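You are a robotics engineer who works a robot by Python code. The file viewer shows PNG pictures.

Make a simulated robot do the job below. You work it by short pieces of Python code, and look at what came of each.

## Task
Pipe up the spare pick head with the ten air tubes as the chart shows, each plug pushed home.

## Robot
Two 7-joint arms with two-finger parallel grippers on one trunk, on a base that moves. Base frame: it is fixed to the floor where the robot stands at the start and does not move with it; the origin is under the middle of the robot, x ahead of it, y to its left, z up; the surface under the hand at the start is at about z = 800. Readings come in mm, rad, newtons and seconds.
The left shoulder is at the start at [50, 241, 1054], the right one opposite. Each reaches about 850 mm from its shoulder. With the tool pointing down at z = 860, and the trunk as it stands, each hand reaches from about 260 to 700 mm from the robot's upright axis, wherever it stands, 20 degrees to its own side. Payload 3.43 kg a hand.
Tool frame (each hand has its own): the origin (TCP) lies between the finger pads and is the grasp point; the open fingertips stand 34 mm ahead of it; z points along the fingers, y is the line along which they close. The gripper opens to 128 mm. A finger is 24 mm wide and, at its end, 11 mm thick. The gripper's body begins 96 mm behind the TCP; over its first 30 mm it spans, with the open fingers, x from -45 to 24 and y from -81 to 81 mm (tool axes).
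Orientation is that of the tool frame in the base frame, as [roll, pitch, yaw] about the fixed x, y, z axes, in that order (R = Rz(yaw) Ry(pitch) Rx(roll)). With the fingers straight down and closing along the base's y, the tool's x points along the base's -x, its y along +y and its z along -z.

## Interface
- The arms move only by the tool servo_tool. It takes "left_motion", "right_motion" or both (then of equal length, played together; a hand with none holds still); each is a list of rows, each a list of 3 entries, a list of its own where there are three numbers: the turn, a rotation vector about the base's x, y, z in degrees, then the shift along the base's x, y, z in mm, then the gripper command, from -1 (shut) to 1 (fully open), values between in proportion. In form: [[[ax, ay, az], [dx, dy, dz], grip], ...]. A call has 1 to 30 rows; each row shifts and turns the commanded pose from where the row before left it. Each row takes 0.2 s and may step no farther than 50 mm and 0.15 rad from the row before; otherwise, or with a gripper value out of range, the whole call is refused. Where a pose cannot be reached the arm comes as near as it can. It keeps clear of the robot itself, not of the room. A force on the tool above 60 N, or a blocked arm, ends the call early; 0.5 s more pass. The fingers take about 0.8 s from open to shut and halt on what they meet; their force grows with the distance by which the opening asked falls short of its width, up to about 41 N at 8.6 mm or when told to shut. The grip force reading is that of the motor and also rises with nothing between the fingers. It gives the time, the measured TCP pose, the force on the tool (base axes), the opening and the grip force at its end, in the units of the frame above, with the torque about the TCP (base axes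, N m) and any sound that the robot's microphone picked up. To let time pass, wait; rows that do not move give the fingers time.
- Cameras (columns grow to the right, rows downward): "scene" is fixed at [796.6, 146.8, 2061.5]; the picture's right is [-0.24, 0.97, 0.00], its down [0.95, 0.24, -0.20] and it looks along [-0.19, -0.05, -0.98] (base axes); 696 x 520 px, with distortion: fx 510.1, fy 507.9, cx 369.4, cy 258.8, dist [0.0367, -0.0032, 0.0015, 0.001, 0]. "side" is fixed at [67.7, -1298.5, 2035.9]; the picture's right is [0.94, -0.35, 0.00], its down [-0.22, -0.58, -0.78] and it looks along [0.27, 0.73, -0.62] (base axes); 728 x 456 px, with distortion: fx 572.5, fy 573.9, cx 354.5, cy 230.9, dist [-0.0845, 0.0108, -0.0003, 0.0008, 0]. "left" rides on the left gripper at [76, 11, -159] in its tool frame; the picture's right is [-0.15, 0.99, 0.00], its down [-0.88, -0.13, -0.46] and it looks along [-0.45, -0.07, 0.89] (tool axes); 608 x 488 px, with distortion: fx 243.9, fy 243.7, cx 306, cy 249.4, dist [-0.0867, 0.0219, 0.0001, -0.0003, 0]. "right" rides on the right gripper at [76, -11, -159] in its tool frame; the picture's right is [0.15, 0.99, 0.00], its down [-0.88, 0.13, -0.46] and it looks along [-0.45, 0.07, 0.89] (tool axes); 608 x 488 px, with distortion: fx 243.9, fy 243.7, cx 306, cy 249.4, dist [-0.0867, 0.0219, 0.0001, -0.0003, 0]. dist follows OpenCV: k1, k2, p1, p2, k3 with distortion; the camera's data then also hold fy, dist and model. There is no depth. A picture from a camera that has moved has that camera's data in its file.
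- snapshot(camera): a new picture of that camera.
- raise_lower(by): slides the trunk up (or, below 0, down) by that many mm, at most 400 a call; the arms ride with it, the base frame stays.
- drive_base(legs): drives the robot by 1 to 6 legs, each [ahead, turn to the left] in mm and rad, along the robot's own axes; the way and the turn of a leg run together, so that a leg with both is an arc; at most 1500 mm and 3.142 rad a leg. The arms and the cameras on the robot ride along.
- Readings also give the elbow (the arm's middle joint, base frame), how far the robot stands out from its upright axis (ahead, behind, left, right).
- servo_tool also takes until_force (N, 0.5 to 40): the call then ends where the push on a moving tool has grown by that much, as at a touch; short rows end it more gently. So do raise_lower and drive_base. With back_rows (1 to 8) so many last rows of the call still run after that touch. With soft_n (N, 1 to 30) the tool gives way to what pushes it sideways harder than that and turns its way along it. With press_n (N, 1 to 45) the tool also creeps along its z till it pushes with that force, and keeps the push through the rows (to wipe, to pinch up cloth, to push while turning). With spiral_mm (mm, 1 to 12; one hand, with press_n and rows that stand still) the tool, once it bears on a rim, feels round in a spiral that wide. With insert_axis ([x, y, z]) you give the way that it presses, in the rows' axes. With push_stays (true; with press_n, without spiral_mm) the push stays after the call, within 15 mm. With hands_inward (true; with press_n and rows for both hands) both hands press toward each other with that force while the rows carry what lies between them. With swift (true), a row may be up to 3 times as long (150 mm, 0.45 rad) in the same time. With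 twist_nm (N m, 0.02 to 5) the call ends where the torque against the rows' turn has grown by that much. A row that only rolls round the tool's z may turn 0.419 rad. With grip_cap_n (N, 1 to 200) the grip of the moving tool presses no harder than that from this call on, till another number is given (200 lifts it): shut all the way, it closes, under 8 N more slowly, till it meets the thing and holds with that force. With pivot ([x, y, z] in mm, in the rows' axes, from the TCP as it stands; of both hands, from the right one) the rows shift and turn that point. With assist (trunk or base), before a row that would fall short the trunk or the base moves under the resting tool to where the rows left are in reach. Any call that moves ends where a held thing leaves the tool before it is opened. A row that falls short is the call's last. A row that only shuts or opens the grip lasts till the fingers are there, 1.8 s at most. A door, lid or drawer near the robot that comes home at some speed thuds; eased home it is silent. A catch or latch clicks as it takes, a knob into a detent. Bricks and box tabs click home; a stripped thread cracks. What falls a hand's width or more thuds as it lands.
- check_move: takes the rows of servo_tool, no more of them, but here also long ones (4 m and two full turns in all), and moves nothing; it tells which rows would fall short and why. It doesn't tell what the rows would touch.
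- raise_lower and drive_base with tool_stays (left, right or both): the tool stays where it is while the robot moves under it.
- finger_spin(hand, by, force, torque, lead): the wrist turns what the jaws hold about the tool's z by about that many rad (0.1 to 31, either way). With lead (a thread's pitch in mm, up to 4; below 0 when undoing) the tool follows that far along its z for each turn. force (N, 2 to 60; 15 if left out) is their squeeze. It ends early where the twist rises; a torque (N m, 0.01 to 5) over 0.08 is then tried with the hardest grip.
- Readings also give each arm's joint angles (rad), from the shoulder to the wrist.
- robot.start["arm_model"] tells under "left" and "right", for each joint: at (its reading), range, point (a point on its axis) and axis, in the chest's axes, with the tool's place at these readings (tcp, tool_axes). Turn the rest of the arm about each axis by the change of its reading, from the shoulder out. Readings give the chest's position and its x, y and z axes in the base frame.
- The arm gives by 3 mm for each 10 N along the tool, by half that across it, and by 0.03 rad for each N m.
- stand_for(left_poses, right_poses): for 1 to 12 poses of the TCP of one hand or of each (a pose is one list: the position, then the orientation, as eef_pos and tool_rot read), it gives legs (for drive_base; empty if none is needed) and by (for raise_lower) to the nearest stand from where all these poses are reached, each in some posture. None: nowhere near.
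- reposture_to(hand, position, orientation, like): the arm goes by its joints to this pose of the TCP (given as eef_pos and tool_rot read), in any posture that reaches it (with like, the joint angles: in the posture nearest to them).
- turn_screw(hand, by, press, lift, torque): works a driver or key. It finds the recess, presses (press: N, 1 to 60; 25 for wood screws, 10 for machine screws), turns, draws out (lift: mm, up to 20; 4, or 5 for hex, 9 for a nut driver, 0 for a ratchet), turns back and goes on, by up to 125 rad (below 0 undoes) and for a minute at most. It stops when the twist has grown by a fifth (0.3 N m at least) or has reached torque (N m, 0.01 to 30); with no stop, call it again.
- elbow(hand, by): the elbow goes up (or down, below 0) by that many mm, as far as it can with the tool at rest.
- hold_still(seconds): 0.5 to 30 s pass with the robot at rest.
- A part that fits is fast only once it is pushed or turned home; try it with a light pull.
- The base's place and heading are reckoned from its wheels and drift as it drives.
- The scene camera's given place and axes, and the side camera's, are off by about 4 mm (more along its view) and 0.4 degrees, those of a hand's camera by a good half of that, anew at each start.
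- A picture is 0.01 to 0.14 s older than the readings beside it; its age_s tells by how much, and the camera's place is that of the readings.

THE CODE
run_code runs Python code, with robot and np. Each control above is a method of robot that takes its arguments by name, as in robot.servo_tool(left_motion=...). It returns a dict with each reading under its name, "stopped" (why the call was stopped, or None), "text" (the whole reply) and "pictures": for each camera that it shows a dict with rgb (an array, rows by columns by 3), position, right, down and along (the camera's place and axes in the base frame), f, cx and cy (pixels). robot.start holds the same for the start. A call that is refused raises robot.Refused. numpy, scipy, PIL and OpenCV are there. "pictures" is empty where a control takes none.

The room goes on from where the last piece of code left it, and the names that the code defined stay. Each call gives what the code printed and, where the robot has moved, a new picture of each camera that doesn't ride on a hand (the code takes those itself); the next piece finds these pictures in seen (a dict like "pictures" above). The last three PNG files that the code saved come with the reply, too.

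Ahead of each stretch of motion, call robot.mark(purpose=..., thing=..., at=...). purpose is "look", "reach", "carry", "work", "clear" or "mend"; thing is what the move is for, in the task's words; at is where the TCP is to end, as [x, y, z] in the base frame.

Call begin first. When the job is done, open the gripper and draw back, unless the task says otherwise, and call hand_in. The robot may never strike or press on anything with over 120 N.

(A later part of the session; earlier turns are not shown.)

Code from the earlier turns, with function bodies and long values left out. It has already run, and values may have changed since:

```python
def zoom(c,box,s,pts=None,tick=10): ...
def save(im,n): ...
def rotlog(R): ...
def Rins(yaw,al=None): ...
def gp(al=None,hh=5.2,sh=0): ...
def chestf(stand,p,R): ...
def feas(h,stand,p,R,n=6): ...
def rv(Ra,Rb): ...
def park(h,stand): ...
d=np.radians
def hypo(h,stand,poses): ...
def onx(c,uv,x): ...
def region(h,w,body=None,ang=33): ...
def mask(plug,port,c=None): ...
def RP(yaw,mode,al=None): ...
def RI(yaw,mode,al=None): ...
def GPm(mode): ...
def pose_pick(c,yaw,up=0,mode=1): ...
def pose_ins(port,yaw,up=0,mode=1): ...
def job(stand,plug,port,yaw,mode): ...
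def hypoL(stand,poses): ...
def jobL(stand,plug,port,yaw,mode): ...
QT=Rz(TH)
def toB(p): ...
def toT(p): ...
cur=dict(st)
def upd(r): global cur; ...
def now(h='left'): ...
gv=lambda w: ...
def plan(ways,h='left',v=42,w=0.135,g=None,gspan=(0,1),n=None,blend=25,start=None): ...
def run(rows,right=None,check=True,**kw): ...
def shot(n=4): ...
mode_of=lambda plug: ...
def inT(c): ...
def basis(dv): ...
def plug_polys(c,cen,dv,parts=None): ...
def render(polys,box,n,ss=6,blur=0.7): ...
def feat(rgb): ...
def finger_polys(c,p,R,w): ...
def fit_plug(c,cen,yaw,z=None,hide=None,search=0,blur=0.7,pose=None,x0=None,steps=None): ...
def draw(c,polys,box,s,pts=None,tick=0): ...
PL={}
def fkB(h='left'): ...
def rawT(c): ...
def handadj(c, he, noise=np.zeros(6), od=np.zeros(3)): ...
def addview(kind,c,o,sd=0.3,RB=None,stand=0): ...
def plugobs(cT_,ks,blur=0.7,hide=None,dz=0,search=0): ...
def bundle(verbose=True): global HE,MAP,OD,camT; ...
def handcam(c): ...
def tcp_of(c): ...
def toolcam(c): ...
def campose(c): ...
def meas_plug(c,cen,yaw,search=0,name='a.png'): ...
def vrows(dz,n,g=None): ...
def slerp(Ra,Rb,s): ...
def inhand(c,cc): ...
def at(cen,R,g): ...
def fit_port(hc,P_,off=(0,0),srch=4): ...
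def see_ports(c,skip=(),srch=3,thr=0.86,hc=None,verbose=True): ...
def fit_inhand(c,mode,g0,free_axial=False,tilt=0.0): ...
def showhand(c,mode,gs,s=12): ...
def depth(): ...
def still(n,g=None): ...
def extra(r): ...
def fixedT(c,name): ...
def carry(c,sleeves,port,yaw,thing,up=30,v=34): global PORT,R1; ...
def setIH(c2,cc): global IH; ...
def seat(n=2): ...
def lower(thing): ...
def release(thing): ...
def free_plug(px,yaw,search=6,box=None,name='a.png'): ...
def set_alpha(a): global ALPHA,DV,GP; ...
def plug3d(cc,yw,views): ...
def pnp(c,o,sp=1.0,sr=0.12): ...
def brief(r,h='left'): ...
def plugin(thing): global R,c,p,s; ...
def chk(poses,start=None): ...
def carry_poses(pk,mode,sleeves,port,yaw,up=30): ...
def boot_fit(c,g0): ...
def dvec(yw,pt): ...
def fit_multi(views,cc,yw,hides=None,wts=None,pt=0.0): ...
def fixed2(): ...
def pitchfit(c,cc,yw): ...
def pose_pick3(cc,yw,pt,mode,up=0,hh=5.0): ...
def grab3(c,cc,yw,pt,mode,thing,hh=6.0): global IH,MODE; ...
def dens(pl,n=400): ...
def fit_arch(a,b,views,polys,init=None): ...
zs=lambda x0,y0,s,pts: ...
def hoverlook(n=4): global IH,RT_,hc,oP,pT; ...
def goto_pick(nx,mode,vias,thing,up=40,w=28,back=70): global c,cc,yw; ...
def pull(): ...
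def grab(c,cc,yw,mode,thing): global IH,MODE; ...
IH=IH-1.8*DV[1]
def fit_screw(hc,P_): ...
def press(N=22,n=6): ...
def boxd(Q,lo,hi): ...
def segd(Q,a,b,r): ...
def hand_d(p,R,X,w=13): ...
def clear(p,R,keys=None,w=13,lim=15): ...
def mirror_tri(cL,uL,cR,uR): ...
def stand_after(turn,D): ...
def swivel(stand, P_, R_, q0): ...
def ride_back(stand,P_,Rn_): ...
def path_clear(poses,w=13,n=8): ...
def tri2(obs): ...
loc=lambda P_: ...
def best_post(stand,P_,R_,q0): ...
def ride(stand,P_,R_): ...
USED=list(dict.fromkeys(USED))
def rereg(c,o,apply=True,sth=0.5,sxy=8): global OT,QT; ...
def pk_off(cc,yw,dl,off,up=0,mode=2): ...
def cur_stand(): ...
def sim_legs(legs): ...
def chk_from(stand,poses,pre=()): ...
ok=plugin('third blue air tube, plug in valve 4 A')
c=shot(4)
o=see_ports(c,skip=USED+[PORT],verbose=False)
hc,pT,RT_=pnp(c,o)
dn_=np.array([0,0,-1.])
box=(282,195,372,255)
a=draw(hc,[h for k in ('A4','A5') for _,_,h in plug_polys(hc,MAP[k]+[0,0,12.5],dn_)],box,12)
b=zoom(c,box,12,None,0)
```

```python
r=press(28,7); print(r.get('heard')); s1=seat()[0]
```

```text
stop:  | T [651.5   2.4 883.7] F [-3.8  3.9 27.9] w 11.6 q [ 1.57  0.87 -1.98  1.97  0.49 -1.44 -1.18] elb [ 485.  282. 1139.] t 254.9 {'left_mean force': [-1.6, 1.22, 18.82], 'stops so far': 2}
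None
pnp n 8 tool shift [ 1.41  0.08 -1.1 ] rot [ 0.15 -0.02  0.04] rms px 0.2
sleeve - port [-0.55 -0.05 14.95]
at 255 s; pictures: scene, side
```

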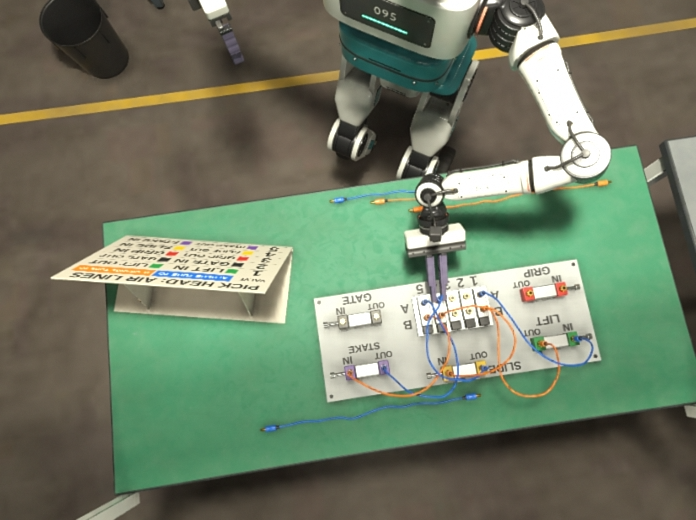

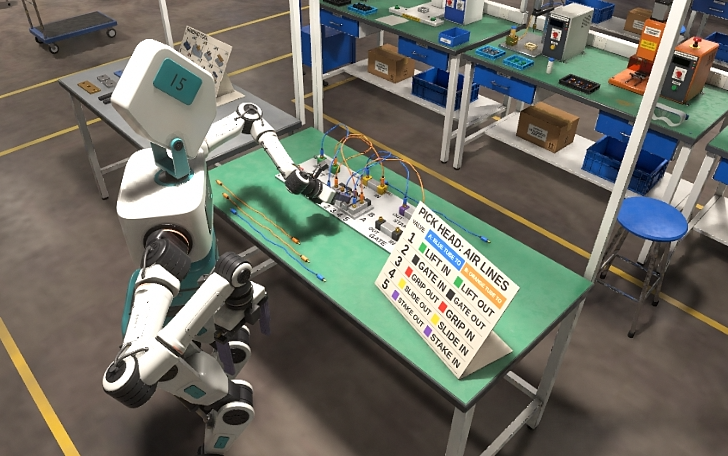

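```python
robot.mark(purpose='mend',thing='third blue air tube, plug in valve 4 A',at=toB(now()[0]).tolist())
Fz=cur['left_contact_force'][2]; r=run(vrows(Fz/2.1,2),check=False)
r=run([[[0,0,0],[0,0,0],gv(18)]],check=False)
s,p,R,c=seat(3)
o=see_ports(c,skip=USED+[PORT],verbose=False); hc,pT,RT_=pnp(c,o); box=(282,195,372,255)
save(draw(hc,[h for k in ('A4','A5') for _,_,h in plug_polys(hc,MAP[k]+[0,0,12.5],dn_)],box,12),'a.png')
```

```text
stop:  | T [651.8   2.4 885.7] F [ 1.8 -1.4  6. ] w 11.6 q [ 1.58  0.88 -1.97  1.98  0.52 -1.43 -1.21] elb [ 482.  283. 1142.] t 255.6 {'stops so far': 2}
stop:  | T [651.8   2.5 885.7] F [-0.1 -0.7 -0.2] w 18.5 q [ 1.58  0.88 -1.97  1.98  0.52 -1.44 -1.21] elb [ 482.  283. 1142.] t 256.8 {'left_mean force': [0.44, -0.73, -0.15], 'stops so far': 2}
pnp n 8 tool shift [ 1.07  0.21 -0.46] rot [ 0.19 -0.02  0.06] rms px 0.2
sleeve - port [-0.23  0.14 14.8 ]
pnp n 8 tool shift [ 1.07  0.21 -0.46] rot [ 0.19 -0.02  0.06] rms px 0.2
at 257 s; pictures: scene, side, a.png
```

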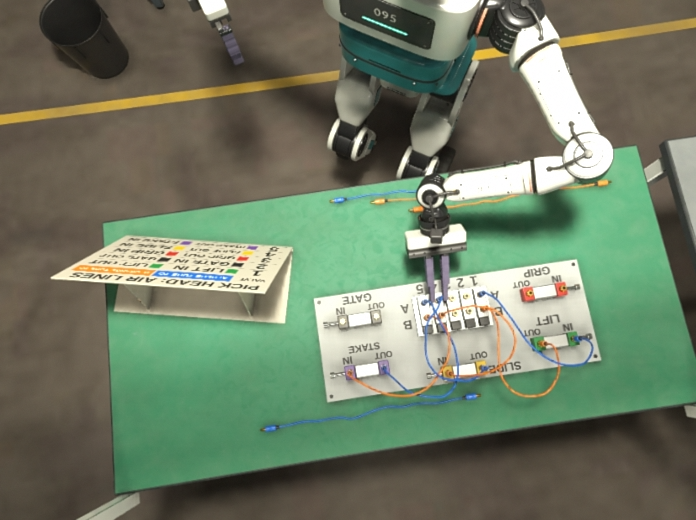

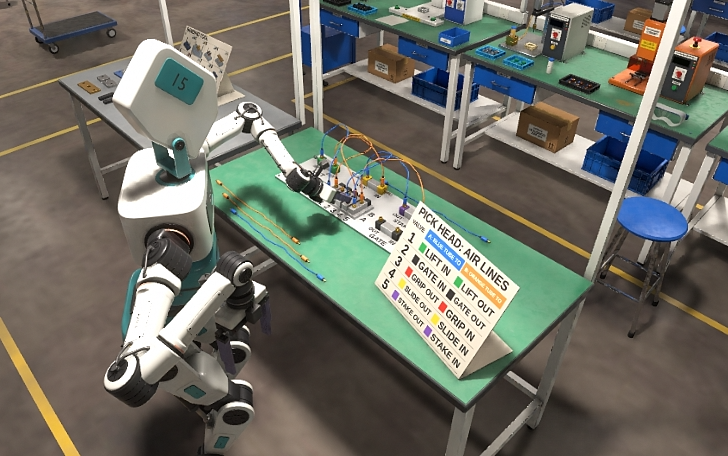

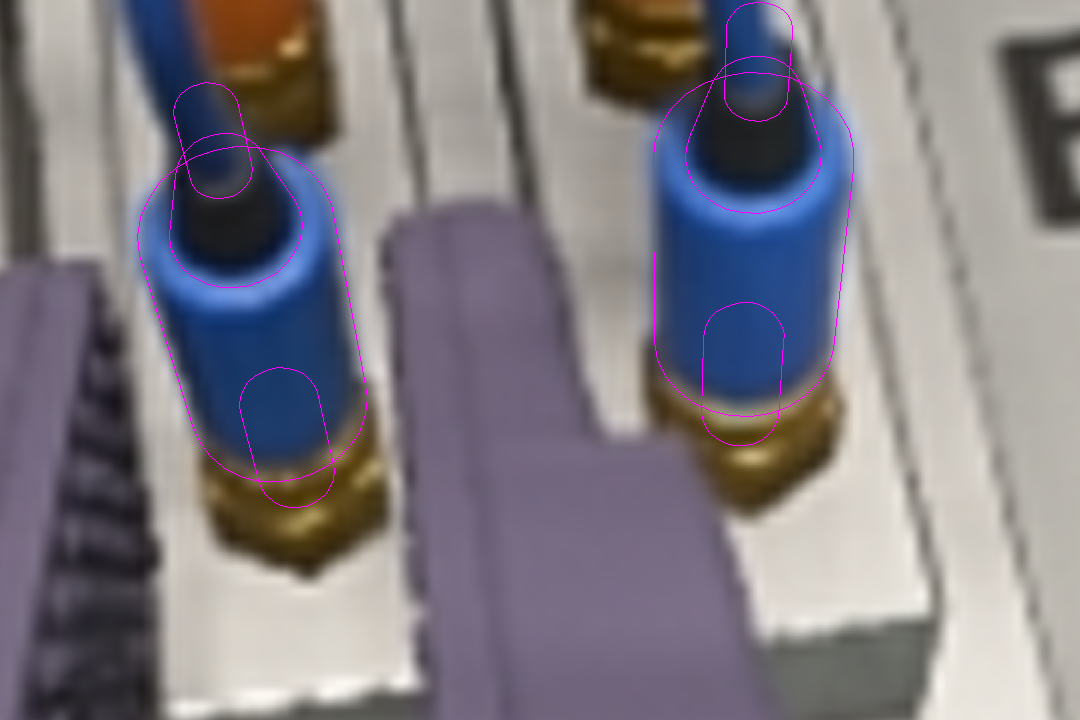

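```python
p0=pT.copy(); R0_=RT_.copy()
r=run([[[0,0,0],(QT@[0.6,0,5.5]).tolist(),gv(18)],[[0,0,0],[0,0,0],-1]],check=False)
c=shot(3); o=see_ports(c,skip=USED+[PORT],verbose=False); hc,pT,RT_=pnp(c,o); IH=RT_.T@(MAP[PORT]+[0,0,13.0]-pT); IH[1]=0; print('IH',IH)
r=press(24,6); print(r.get('heard')); s1,p,R,c=seat()
```

```text
stop:  | T [652.2   4.3 886.8] F [-0.  -1.8  1. ] w 11.2 q [ 1.59  0.89 -1.96  1.98  0.55 -1.42 -1.23] elb [ 479.  286. 1147.] t 257.7 {'stops so far': 2}
pnp n 8 tool shift [ 0.49 -0.83 -0.31] rot [ 0.2  -0.02  0.01] rms px 0.21
IH [ 5.31  0.   32.88]
stop:  | T [650.8   2.  884.6] F [-5.8  3.2 23.5] w 11.2 q [ 1.57  0.87 -1.97  1.97  0.5  -1.44 -1.2 ] elb [ 485.  284. 1142.] t 259.1 {'left_mean force': [-3.89, -0.47, 15.64], 'heard': 'snap', 'stops so far': 2}
snap
pnp n 8 tool shift [ 0.19 -0.58 -0.18] rot [ 0.11 -0.01  0.01] rms px 0.22
sleeve - port [-0.52  0.49 11.28]
at 259 s; pictures: scene, side
```

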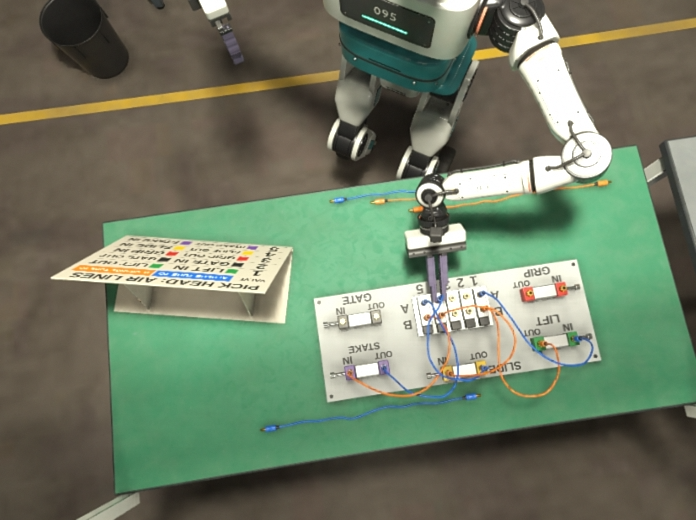

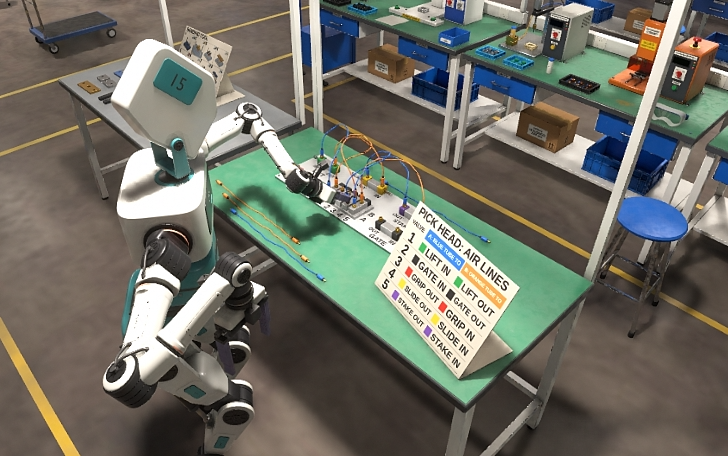

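```python
robot.mark(purpose='work',thing='third blue air tube, plug in valve 4 A',at=toB(now()[0]).tolist())
r=pull(); s,p,R,c=seat(); print('pull',r['left_contact_force'][2],s1[2],s[2])
F2=fixed2(); save(zoom(F2[0],(300,140,640,450),3.4,None,20),'a.png')
for nm,px,y_ in (('T3R',(417,209),-90),('T2R',(378,201),-90),('T1R',(338,200),-90),('T9R',(270,429),-90),('T9L',(471,397),90)):
    print(nm,MAP[nm].round(1)); free_plug(px,y_,search=4,name=None)
```

```text
stop:  | T [651.2   1.9 884.9] F [-0.3 -2.6  6. ] w 11.2 q [ 1.58  0.88 -1.96  1.98  0.52 -1.44 -1.21] elb [ 484.  284. 1138.] t 259.8 {'stops so far': 2}
stop:  | T [652.9   5.  886. ] F [ 1.1 -3.7 -0.5] w 11.1 q [ 1.58  0.89 -1.96  1.98  0.55 -1.42 -1.23] elb [ 482.  287. 1142.] t 261.2 {'left_mean force': [1.85, -2.81, -0.7], 'stops so far': 2}
pnp n 8 tool shift [-0.56 -0.96  0.03] rot [0.15 0.01 0.  ] rms px 0.23
sleeve - port [-0.06  0.46 11.26]
pull -0.5 11.284898257440886 11.258806982868123
T3R [438.5   1.5 806.6]
free plug [438.8   2.3 806.4] -90.1 0.144
T2R [402.5 -91.7 806.6]
free plug [403.  -90.4 806.4] -91.1 0.103
T1R [ 383.4 -194.5  806.6]
free plug [ 383.6 -194.5  806.4] -90.4 0.064
T9R [ 914.2 -430.   806.6]
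free plug [ 914.  -429.7  806.4] -89.3 0.068
T9L [913.9  45.3 806.6]
free plug [913.6  45.  806.4] 90.5 0.074
at 261 s; pictures: scene, side, a.png
```

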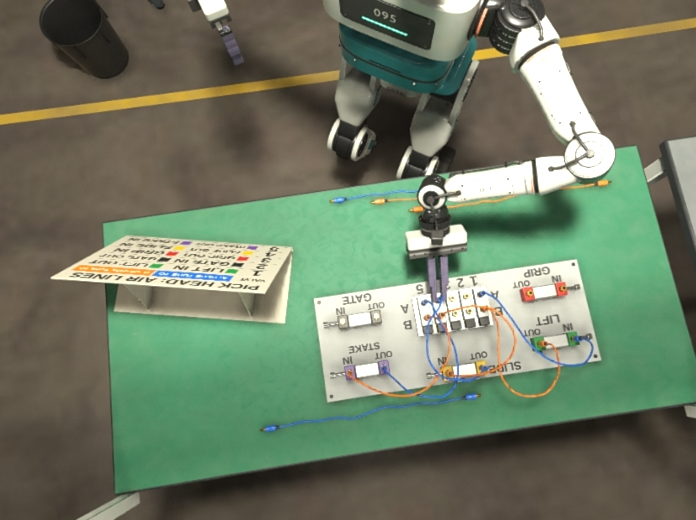

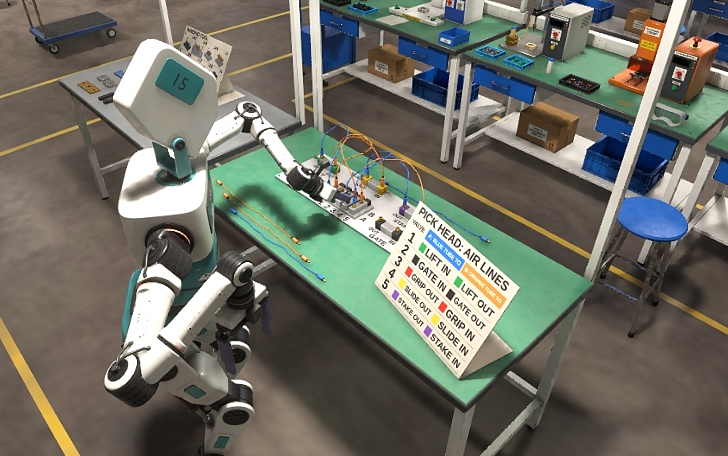

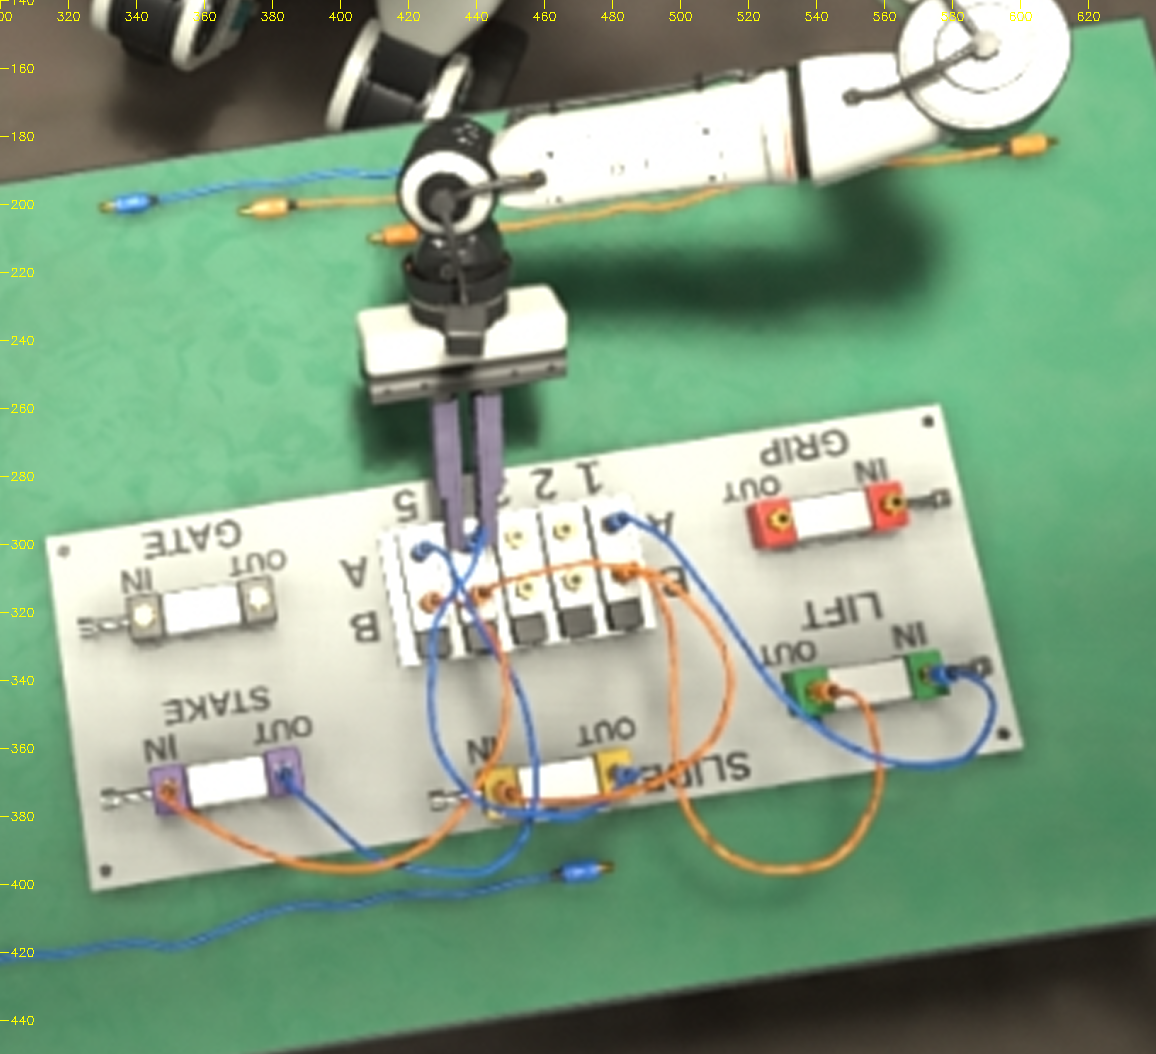

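```python
r=run(still(4),press_n=4,insert_axis=[0,0,1],check=False); s,p,R,c=seat(); print('pull',r['left_contact_force'][2],s1[2],s[2])
p,R=now(); back=[(p-70*R[:,2],R)]
for nm,port in (('T3L','GRIP_IN'),('T2L','B2'),('T1L','GRIP_OUT')):
  for al in (40,45,50):
    for dl in (0,10):
        set_alpha(al); q_=pose_pick(MAP[nm],d(90-dl),0,1); up_=(q_[0]+[0,0,90],q_[1]); md=(np.array([540,(q_[0][1])/2,960.]),slerp(R,q_[1],0.5))
        t=chk(back+[md,up_,q_,up_,pose_ins(MAP[port]+[-60,0,0],0,120,1),pose_ins(MAP[port],0,0,1)])
        print(nm,al,dl,'ok' if t.startswith('every') else t[28:170])
```

```text
stop:  | T [653.2   5.1 886.4] F [ 2.9 -5.  -4.1] w 11.1 q [ 1.59  0.89 -1.96  1.98  0.55 -1.42 -1.24] elb [ 482.  289. 1142.] t 262.2 {'left_mean force': [3.62, -3.31, -3.02], 'stops so far': 2}
pnp n 8 tool shift [ 0.26  0.24 -0.58] rot [ 0.19 -0.   -0.01] rms px 0.21
sleeve - port [ 0.11  0.51 11.46]
pull -4.1 11.284898257440886 11.46424686521243
T3L 40 0 ok
T3L 40 10 row 3 (row 3: joint 4 at its end (1 is at the shoulder); short by 171.0 mm and 0.454 rad; another posture of the arm reaches the last pose; wi
T3L 45 0 ok
T3L 45 10 row 3, 4 (row 3: joint 4 at its end (1 is at the shoulder); short by 172.0 mm and 0.454 rad; another posture of the arm reaches the last pose;
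T3L 50 0 ok
T3L 50 10 row 3 (row 3: joint 4 at its end (1 is at the shoulder); short by 161.0 mm and 0.436 rad; another posture of the arm reaches the last pose; wi
T2L 40 0 row 3, 4, 5, 6 (row 3: joint 3, 6 at its end (1 is at the shoulder); short by 104.0 mm and 0.367 rad; another posture of the arm reaches the l
T2L 40 10 row 3, 4, 5, 6 (row 3: joint 3, 4, 6 at its end (1 is at the shoulder); short by 115.0 mm and 0.349 rad; another posture of the arm reaches th
T2L 45 0 row 3, 4, 5, 6 (row 3: joint 3, 6 at its end (1 is at the shoulder); short by 107.0 mm and 0.367 rad; another posture of the arm reaches the l
T2L 45 10 row 3, 4, 5, 6 (row 3: joint 4, 6 at its end (1 is at the shoulder); short by 125.0 mm and 0.367 rad; another posture of the arm reaches the l
T2L 50 0 row 4, 5, 6, 7 (row 4: the arm would meet the robot's body; short by 63.0 mm and 0.0 rad; another posture of the arm reaches the last pose; wi
T2L 50 10 row 3, 4, 5, 6 (row 3: joint 4, 6 at its end (1 is at the shoulder); short by 129.0 mm and 0.384 rad; another posture of the arm reaches the l
T1L 40 0 ok
T1L 40 10 row 3, 5 (row 3: joint 4 at its end (1 is at the shoulder); short by 23.0 mm and 0.07 rad; another posture of the arm reaches the last pose; w
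T1L 45 0 ok
T1L 45 10 row 3, 4, 5, 6 (row 3: joint 4, 6 at its end (1 is at the shoulder); short by 55.0 mm and 0.175 rad; another posture of the arm reaches the la
T1L 50 0 row 3, 5 (row 3: joint 4, 6 at its end (1 is at the shoulder); short by 14.0 mm and 0.035 rad; another posture of the arm reaches the last pos
T1L 50 10 row 3, 4, 5, 6 (row 3: joint 4, 6 at its end (1 is at the shoulder); short by 74.0 mm and 0.227 rad; another posture of the arm reaches the la
at 262 s; pictures: scene, side
```

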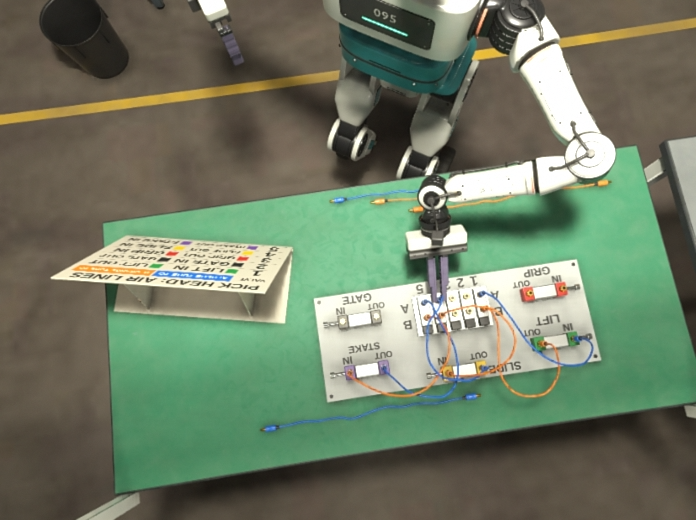

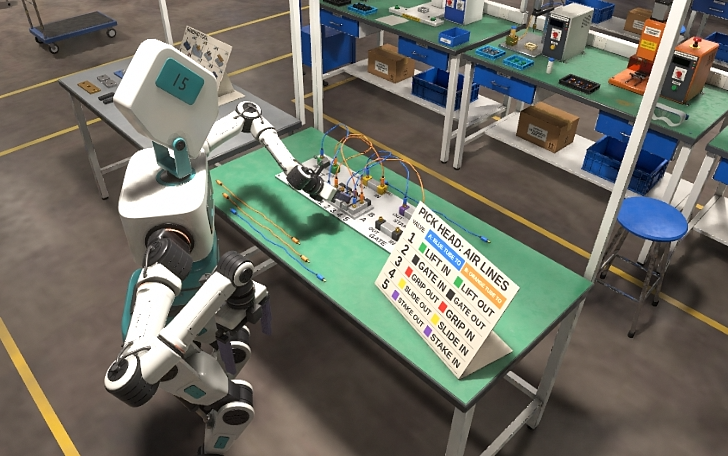

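```python
sd=sim_legs([]); qc=cur['left_joint angles']; qL_=[1.6,0.9,-2.0,2.2,1.2,-1.9,-1.0]
for nm,P_,y_ in (('T3L',MAP['T3L'],90),('T2L',MAP['T2L'],90),('T1L',MAP['T1L'],90),('T3Ld',[510,372,806],120),('T3Ld',[500,350,806],105),('T3Ld',[450,320,806],100),('T2Ld',[500,180,806],115),('T2Ld',[470,130,806],105),('T1Ld',[430,290,806],110)):
  for al in (40,46):
    set_alpha(al); q_=pose_pick(P_,d(y_),0,1); print(nm,P_,y_,al,best_post(sd,*q_,qL_))
set_alpha(40); q_=pose_pick(MAP['T3L'],d(90),0,1); p,R=now()
ways=[(p-70*R[:,2],R),(np.array([540,230,950.]),slerp(R,q_[1],0.5)),(q_[0]+[0,0,75],q_[1]),(q_[0]+[0,0,40],q_[1]),q_]
rows=plan(ways); print(len(rows),robot.check_move(left_motion=rows)['text'][:400])
```

```text
T3L [441.28 476.91 806.59] 90 40 (np.float64(0.31), [0.53, 1.76, -1.31, 2.2, 0.9, -1.69, -0.3], [338.0, 473.0, 1185.0])
T3L [441.28 476.91 806.59] 90 46 (np.float64(0.3), [1.26, 1.87, -1.89, 2.22, 0.85, -1.7, -0.49], [287.0, 498.0, 1164.0])
T2L [410.92 383.26 806.59] 90 40 (np.float64(0.08), [1.74, 1.46, -2.45, 2.32, 1.04, -1.93, -0.01], [391.0, 438.0, 1140.0])
T2L [410.92 383.26 806.59] 90 46 (np.float64(0.15), [0.27, 1.62, -0.92, 2.36, 1.02, -1.86, -0.11], [363.0, 460.0, 1150.0])
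T1L [377.41 280.96 806.59] 90 40 (np.float64(0.18), [1.64, 0.97, -2.35, 2.31, 1.43, -1.83, 0.41], [476.0, 312.0, 1147.0])
T1L [377.41 280.96 806.59] 90 46 (np.float64(0.13), [1.57, 1.14, -2.21, 2.38, 1.33, -1.87, 0.34], [455.0, 358.0, 1136.0])
T3Ld [510, 372, 806] 120 40 (np.float64(0.18), [1.74, 1.21, -2.35, 1.58, 1.52, -1.82, -0.12], [443.0, 378.0, 1155.0])
T3Ld [510, 372, 806] 120 46 (np.float64(0.21), [1.82, 1.31, -2.35, 1.66, 1.48, -1.79, -0.13], [424.0, 403.0, 1157.0])
T3Ld [500, 350, 806] 105 40 (np.float64(0.18), [1.76, 1.2, -2.37, 1.82, 1.39, -1.83, -0.1], [444.0, 375.0, 1158.0])
T3Ld [500, 350, 806] 105 46 (np.float64(0.21), [1.83, 1.3, -2.36, 1.88, 1.35, -1.8, -0.14], [425.0, 401.0, 1158.0])
T3Ld [450, 320, 806] 100 40 (np.float64(0.17), [1.74, 1.16, -2.37, 2.04, 1.4, -1.84, 0.1], [451.0, 365.0, 1157.0])
T3Ld [450, 320, 806] 100 46 (np.float64(0.19), [1.8, 1.27, -2.36, 2.11, 1.35, -1.82, 0.05], [431.0, 394.0, 1157.0])
T2Ld [500, 180, 806] 115 40 (np.float64(0.23), [1.69, 0.67, -2.32, 1.46, 1.88, -1.78, 0.1], [494.0, 220.0, 1164.0])
T2Ld [500, 180, 806] 115 46 (np.float64(0.27), [1.72, 0.77, -2.27, 1.57, 1.81, -1.74, 0.14], [491.0, 251.0, 1169.0])
T2Ld [470, 130, 806] 105 40 (np.float64(0.23), [1.71, 0.5, -2.33, 1.55, 1.9, -1.74, 0.17], [491.0, 168.0, 1171.0])
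T2Ld [470, 130, 806] 105 46 (np.float64(0.29), [1.73, 0.6, -2.28, 1.66, 1.84, -1.7, 0.2], [493.0, 199.0, 1177.0])
T1Ld [430, 290, 806] 110 40 (np.float64(0.19), [1.75, 1.06, -2.37, 1.97, 1.6, -1.79, 0.24], [464.0, 339.0, 1163.0])
T1Ld [430, 290, 806] 110 46 (np.float64(0.22), [1.79, 1.18, -2.34, 2.05, 1.54, -1.78, 0.22], [447.0, 371.0, 1162.0])
17 every row is in reach
at 262 s; pictures: scene, side
```

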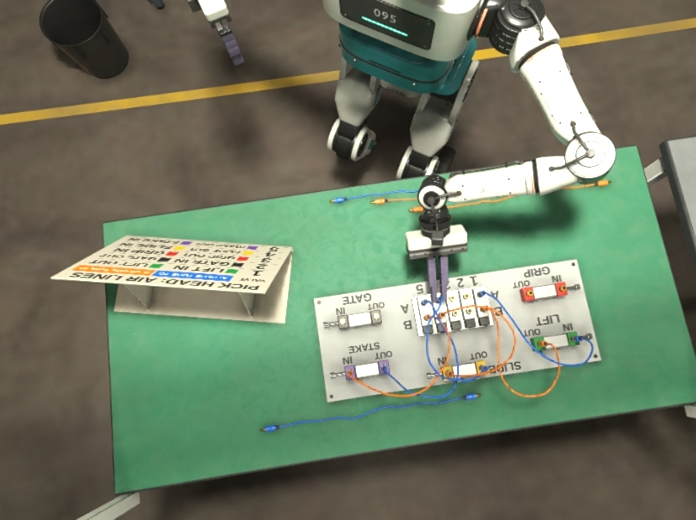

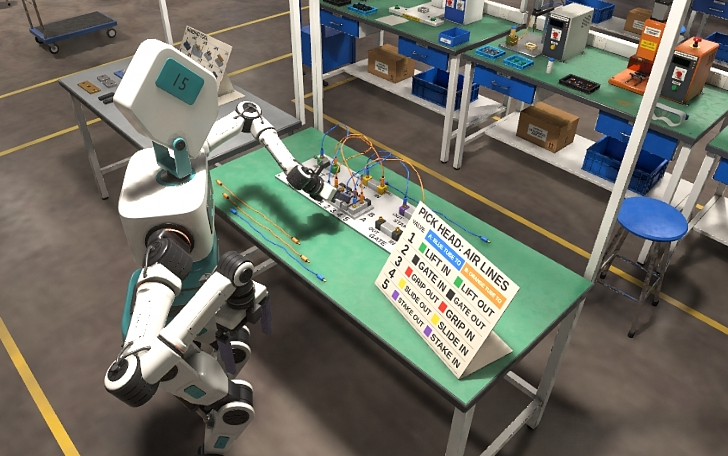

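```python
set_alpha(40)
for Z in (1149,1190,1220):
    s_=sd[:3]+(Z,); print('Z',Z)
    for nm in ('T3L','T2L','T1L'): print('  ',nm,best_post(s_,*pose_pick(MAP[nm],d(90),0,1),qL_),'up',(best_post(s_,*pose_pick(MAP[nm],d(90),75,1),qL_) or [None])[0])
    for nm in ('T3R','T2R','T1R'): print('  ',nm,best_post(s_,*pose_pick(MAP[nm],d(-90),0,2),[1.5,1.0,-1.8,2.2,-0.3,-0.5,-1.0]))
    for port,yw_,md in (('GRIP_IN',20,1),('GATE_OUT',-10,2),('GATE_IN',-20,2),('B2',0,1),('GRIP_OUT',0,1)): print('  ',port,best_post(s_,*pose_ins(MAP[port],d(yw_),0,md),[1.6,0.9,-2.0,2.0,0.55,-1.42,-1.24 if md==2 else 1.9]))
```

```text
Z 1149
   T3L (np.float64(0.32), [0.53, 1.76, -1.31, 2.2, 0.9, -1.69, -0.3], [338.0, 473.0, 1186.0]) up 0.2
   T2L (np.float64(0.08), [1.74, 1.46, -2.45, 2.32, 1.04, -1.93, -0.01], [391.0, 437.0, 1142.0]) up None
   T1L (np.float64(0.18), [1.64, 0.97, -2.35, 2.31, 1.43, -1.83, 0.41], [476.0, 311.0, 1147.0]) up 0.08
   T3R (np.float64(0.28), [1.6, 1.55, -2.26, 2.24, 1.76, -0.25, -0.75], [371.0, 454.0, 1137.0])
   T2R (np.float64(0.23), [1.62, 1.15, -2.31, 2.29, 0.26, -0.28, 0.98], [453.0, 361.0, 1142.0])
   T1R (np.float64(0.36), [1.55, 0.75, -2.17, 2.15, 0.21, -0.46, 1.27], [492.0, 245.0, 1133.0])
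   GRIP_IN (np.float64(0.48), [1.8, 1.66, -2.06, 2.03, 0.72, -1.24, 1.52], [346.0, 470.0, 1138.0])
   GATE_OUT (np.float64(0.74), [1.54, 0.54, -1.78, 1.5, 0.84, -1.27, -1.57], [493.0, 175.0, 1137.0])
   GATE_IN (np.float64(0.78), [1.42, 0.38, -1.59, 1.27, 0.79, -1.2, -1.84], [481.0, 128.0, 1105.0])
   B2 (np.float64(0.62), [1.63, 1.12, -1.89, 1.9, 0.78, -1.23, 1.58], [459.0, 350.0, 1152.0])
   GRIP_OUT (np.float64(0.44), [1.86, 1.63, -2.13, 2.08, 0.73, -1.06, 1.3], [355.0, 465.0, 1139.0])
Z 1190
   T3L (np.float64(0.41), [-0.05, 1.69, -0.86, 2.11, 0.88, -1.6, -0.21], [364.0, 458.0, 1210.0]) up 0.25
   T2L (np.float64(0.2), [1.52, 1.36, -2.37, 2.22, 1.01, -1.81, 0.06], [411.0, 417.0, 1171.0]) up None
   T1L (np.float64(0.22), [1.51, 0.92, -2.35, 2.21, 1.35, -1.76, 0.42], [480.0, 298.0, 1163.0]) up 0.14
   T3R (np.float64(0.37), [1.33, 1.46, -2.13, 2.14, 1.95, -0.13, -0.99], [390.0, 437.0, 1168.0])
   T2R (np.float64(0.32), [1.42, 1.11, -2.22, 2.19, 0.01, -0.26, 1.14], [456.0, 352.0, 1155.0])
   T1R (np.float64(0.45), [1.36, 0.76, -2.08, 2.06, 0.14, -0.44, 1.2], [486.0, 249.0, 1131.0])
   GRIP_IN (np.float64(0.53), [1.62, 1.61, -2.03, 1.98, 0.64, -1.14, 1.64], [359.0, 463.0, 1182.0])
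   GATE_OUT (np.float64(0.78), [1.45, 0.52, -1.78, 1.46, 0.76, -1.22, -1.55], [490.0, 170.0, 1153.0])
   GATE_IN (np.float64(0.76), [1.34, 0.36, -1.6, 1.23, 0.72, -1.15, -1.82], [476.0, 124.0, 1123.0])
   B2 (np.float64(0.66), [1.52, 1.09, -1.89, 1.85, 0.69, -1.18, 1.65], [462.0, 343.0, 1176.0])
   GRIP_OUT (np.float64(0.48), [1.62, 1.57, -2.03, 2.03, 0.62, -0.97, 1.44], [367.0, 457.0, 1182.0])
Z 1220
   T3L (np.float64(0.43), [-0.71, 1.62, -0.24, 2.03, 0.83, -1.58, -0.19], [370.0, 454.0, 1215.0]) up 0.31
   T2L (np.float64(0.26), [1.37, 1.3, -2.3, 2.14, 0.99, -1.74, 0.09], [422.0, 403.0, 1187.0]) up 0.07
   T1L (np.float64(0.26), [1.39, 0.9, -2.3, 2.13, 1.29, -1.74, 0.41], [478.0, 293.0, 1170.0]) up 0.18
   T3R (np.float64(0.45), [1.21, 1.39, -2.09, 2.07, -0.61, 0.07, 1.54], [402.0, 424.0, 1185.0])
   T2R (np.float64(0.4), [1.28, 1.08, -2.16, 2.11, -0.15, -0.25, 1.25], [455.0, 346.0, 1163.0])
   T1R (np.float64(0.53), [1.24, 0.75, -2.03, 1.99, 0.08, -0.42, 1.19], [479.0, 250.0, 1134.0])
   GRIP_IN (np.float64(0.58), [1.47, 1.56, -1.98, 1.94, 0.58, -1.07, 1.74], [370.0, 454.0, 1210.0])
   GATE_OUT (np.float64(0.8), [1.35, 0.51, -1.73, 1.41, 0.68, -1.21, -1.56], [486.0, 169.0, 1156.0])
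   GATE_IN (np.float64(0.74), [1.29, 0.34, -1.6, 1.18, 0.67, -1.1, -1.81], [471.0, 120.0, 1136.0])
   B2 (np.float64(0.7), [1.4, 1.07, -1.83, 1.81, 0.62, -1.15, 1.67], [463.0, 339.0, 1187.0])
   GRIP_OUT (np.float64(0.53), [1.47, 1.53, -1.99, 1.98, 0.54, -0.91, 1.54], [377.0, 449.0, 1209.0])
at 262 s; pictures: none, as the robot has not moved
```

```python
release('third blue air tube, plug in valve 4 A')
p,R=now(); r=run(plan([(p-75*R[:,2],R)]))
set_alpha(40); nx=(MAP['T3L'].copy(),PL['T3L'][1]); print(nx)
robot.mark(purpose='reach',thing='fourth orange air tube, left plug',at=toB(pose_pick(*nx,0,1)[0]).tolist())
r=upd(robot.raise_lower(by=60)); brief(r); print(r['chest position'])
p,R=now(); hov=pose_pick(*nx,40,1)
ways=[(np.array([540,230,965.]),slerp(R,hov[1],0.5)),(hov[0]+[0,0,30],hov[1]),hov]
r=run(plan(ways,g=gv(28),gspan=(0.3,0.7)))
c=shot(); cc,yw,im=meas_plug(c,*nx,search=5,name='b.png')
```

```text
stop:  | T [653.2   5.1 886.3] F [-0.1  0.2  0.2] w 21.3 q [ 1.58  0.89 -1.95  1.97  0.56 -1.42 -1.24] elb [ 482.  289. 1142.] t 263.9 {'left_mean force': [-0.05, 0.01, 0.32], 'stops so far': 2}
stop:  | T [595.5   4.8 941.8] F [-0.1  0.7  0.1] w 21.3 q [ 1.67  0.9  -1.88  2.2   0.65 -1.65 -1.2 ] elb [ 481.  290. 1161.] t 264.9 {'stops so far': 2}
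(array([441.28, 476.91, 806.59]), np.float64(1.5770826766044956))
stop:  | T [ 594.7    5.2 1000.7] F [ 0.2  0.2 -0.9] w 21.3 q [ 1.68  0.9  -1.9   2.2   0.66 -1.65 -1.19] elb [ 482.  291. 1221.] t 266.2 {'stops so far': 2}
[-2.8, 35.3, 1205.4]
stop:  | T [440.7 455.4 871.6] F [-0.6  0.3  0.1] w 27.6 q [ 1.42  1.72 -2.16  2.15  0.8  -1.78 -0.36] elb [ 322.  482. 1200.] t 269.4 {'stops so far': 2}
plug [439.8 477.4 806.6] 89.9 was [441.3 476.9 806.6] 90.4 err 0.103
at 269 s; pictures: scene, side, b.png
```

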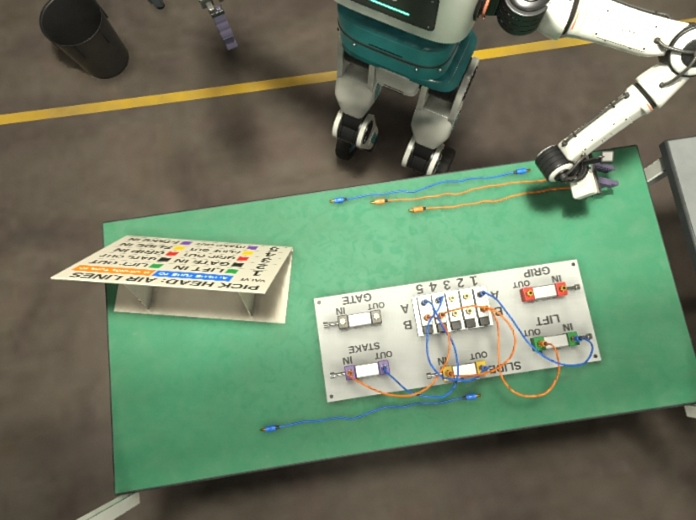

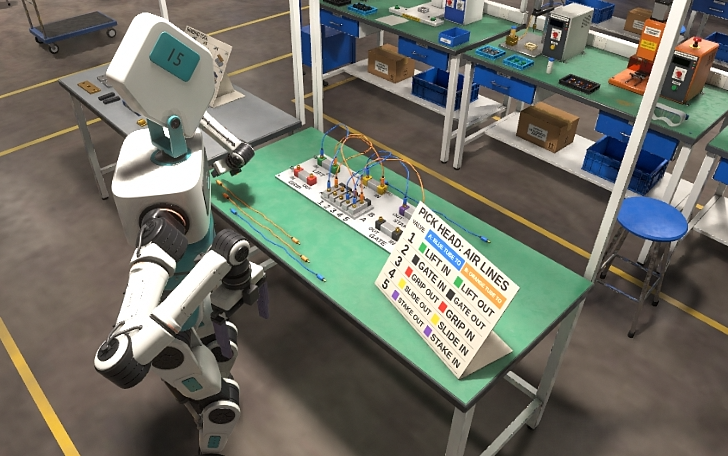

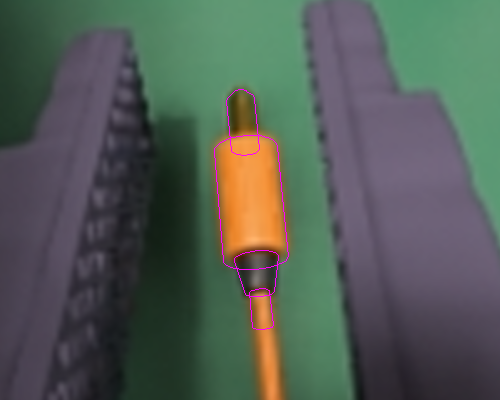

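```python
SLx=[([455,462,870],0.05),([540,425,945],0.5),([650,345,935],0.95)]
pk=pose_pick(cc,yw,0,1); t=chk(carry_poses(pk,1,SLx,'GRIP_IN',-15)); print(t[:300])
assert t.startswith('every')
c2=grab(c,cc,yw,1,'fourth orange air tube, left plug'); print(IH)
r=carry(c2,SLx,'GRIP_IN',-15,'fourth orange air tube, plug to GRIP IN')
c=hoverlook()
```

```text
every row is in reach
stop:  | T [442.7 454.6 833.7] F [0.3 0.3 0. ] w 27.6 q [ 1.36  1.62 -2.22  2.07  0.8  -1.66 -0.26] elb [ 349.  468. 1193.] t 270.5 {'stops so far': 2}
stop:  | T [440.8 454.7 831.2] F [-0.  -0.3 -0.8] w 11.7 q [ 1.35  1.61 -2.23  2.06  0.8  -1.66 -0.26] elb [ 350.  470. 1195.] t 271.1 {'stops so far': 2}
dz -2.4 hh 5.29 sh 2.52
[-5.53  0.   33.42]
stop:  | T [670.4 310.  917.9] F [0.2 0.1 0.2] w 11.6 q [ 2.    1.95 -2.21  1.92  1.02 -0.76  0.5 ] elb [ 272.  501. 1156.] t 275.4 {'stops so far': 2}
['A2', 'A3', 'GATE_OUT', 'GATE_IN', 'GRIP_OUT', 'GRIP_IN']
drop GATE_IN 4.2
pnp n 5 tool shift [-0.05 -0.17  0.19] rot [ 0.04 -0.02 -0.09] rms px 0.19
tip - port [-1.12  2.42 18.2 ] axis [-0.    0.01 -1.  ]
at 275 s; pictures: scene, side, a.png
```

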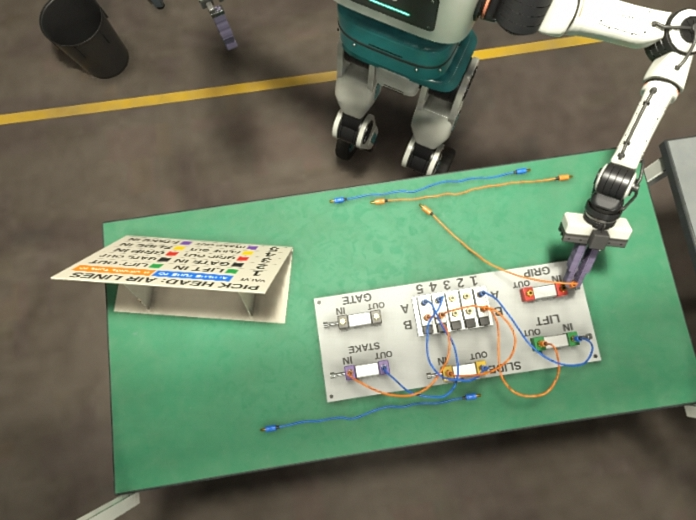

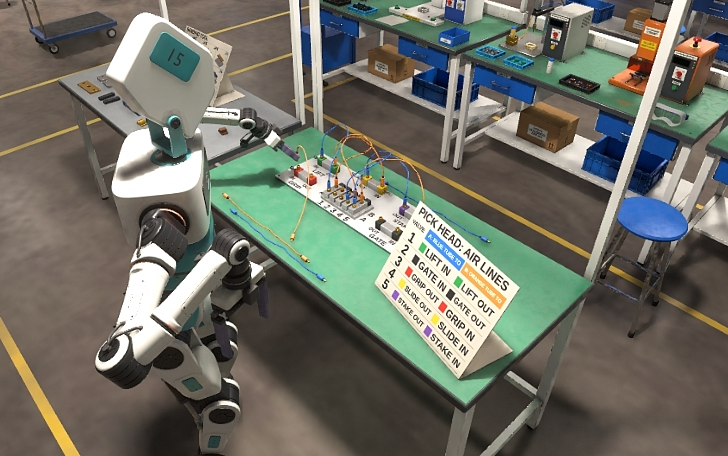

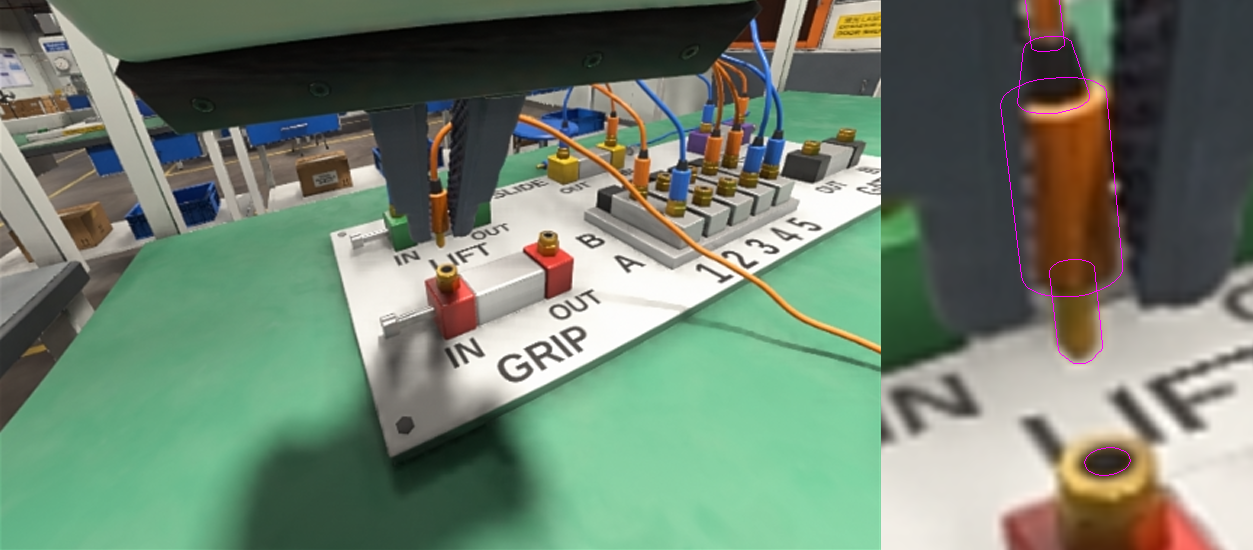

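```python
ok=plugin('fourth orange air tube, plug in GRIP IN'); print(ok)
save(zoom(c,(0,0,608,380),1.6,None,0)[::-1,::-1],'b.png')
cc,yw=free_plug((427,209),-140,search=8,box=(360,160,600,330))
```

```text
stop: stopped in row 11 (left hand): the force on the tool changed by as muc | T [671.2 306.5 893.7] F [0.4 2.3 0. ] w 11.6 q [ 1.82  1.87 -2.2   1.88  0.93 -0.61  0.67] elb [ 285.  500. 1178.] t 278.0 {'stops so far': 2}
pnp n 3 tool shift [0.26 1.08 0.16] rot [ 0.25 -0.03 -0.07] rms px 0.25
sleeve - port [-0.1  -0.21 17.46]
stop:  | T [670.9 307.  885.8] F [-6.3  9.3 23.1] w 11.6 q [ 1.82  1.85 -2.24  1.87  0.86 -0.56  0.74] elb [ 293.  500. 1181.] t 279.5 {'left_mean force': [-6.24, 3.96, 13.13], 'heard': 'snap', 'stops so far': 2}
drop B2 3.7
pnp n 2 tool shift [-0.2   1.09  0.18] rot [ 0.26 -0.02 -0.11] rms px 0.52
sleeve - port [-0.04 -0.22 11.1 ]
stop:  | T [672.7 306.7 886.2] F [-1.   3.7  0.3] w 11.6 q [ 1.78  1.84 -2.2   1.87  0.91 -0.57  0.72] elb [ 293.  497. 1185.] t 280.1 {'stops so far': 2}
stop:  | T [672.8 306.6 886.3] F [ 1.3  2.5 -3.2] w 11.6 q [ 1.77  1.84 -2.19  1.87  0.92 -0.57  0.72] elb [ 293.  497. 1185.] t 281.5 {'left_mean force': [0.92, 2.67, -3.38], 'stops so far': 2}
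pnp n 2 tool shift [-2.23  2.29  1.16] rot [-0.62 -0.02 -0.11] rms px 1.1
sleeve - port [-1.85  1.51 11.78]
heard snap pull -3.2 collet 17.5 pressed 11.1 pulled 11.8
True
free plug [445.2  23.4 806.4] -144.7 0.089
at 282 s; pictures: scene, side, b.png, a.png
```

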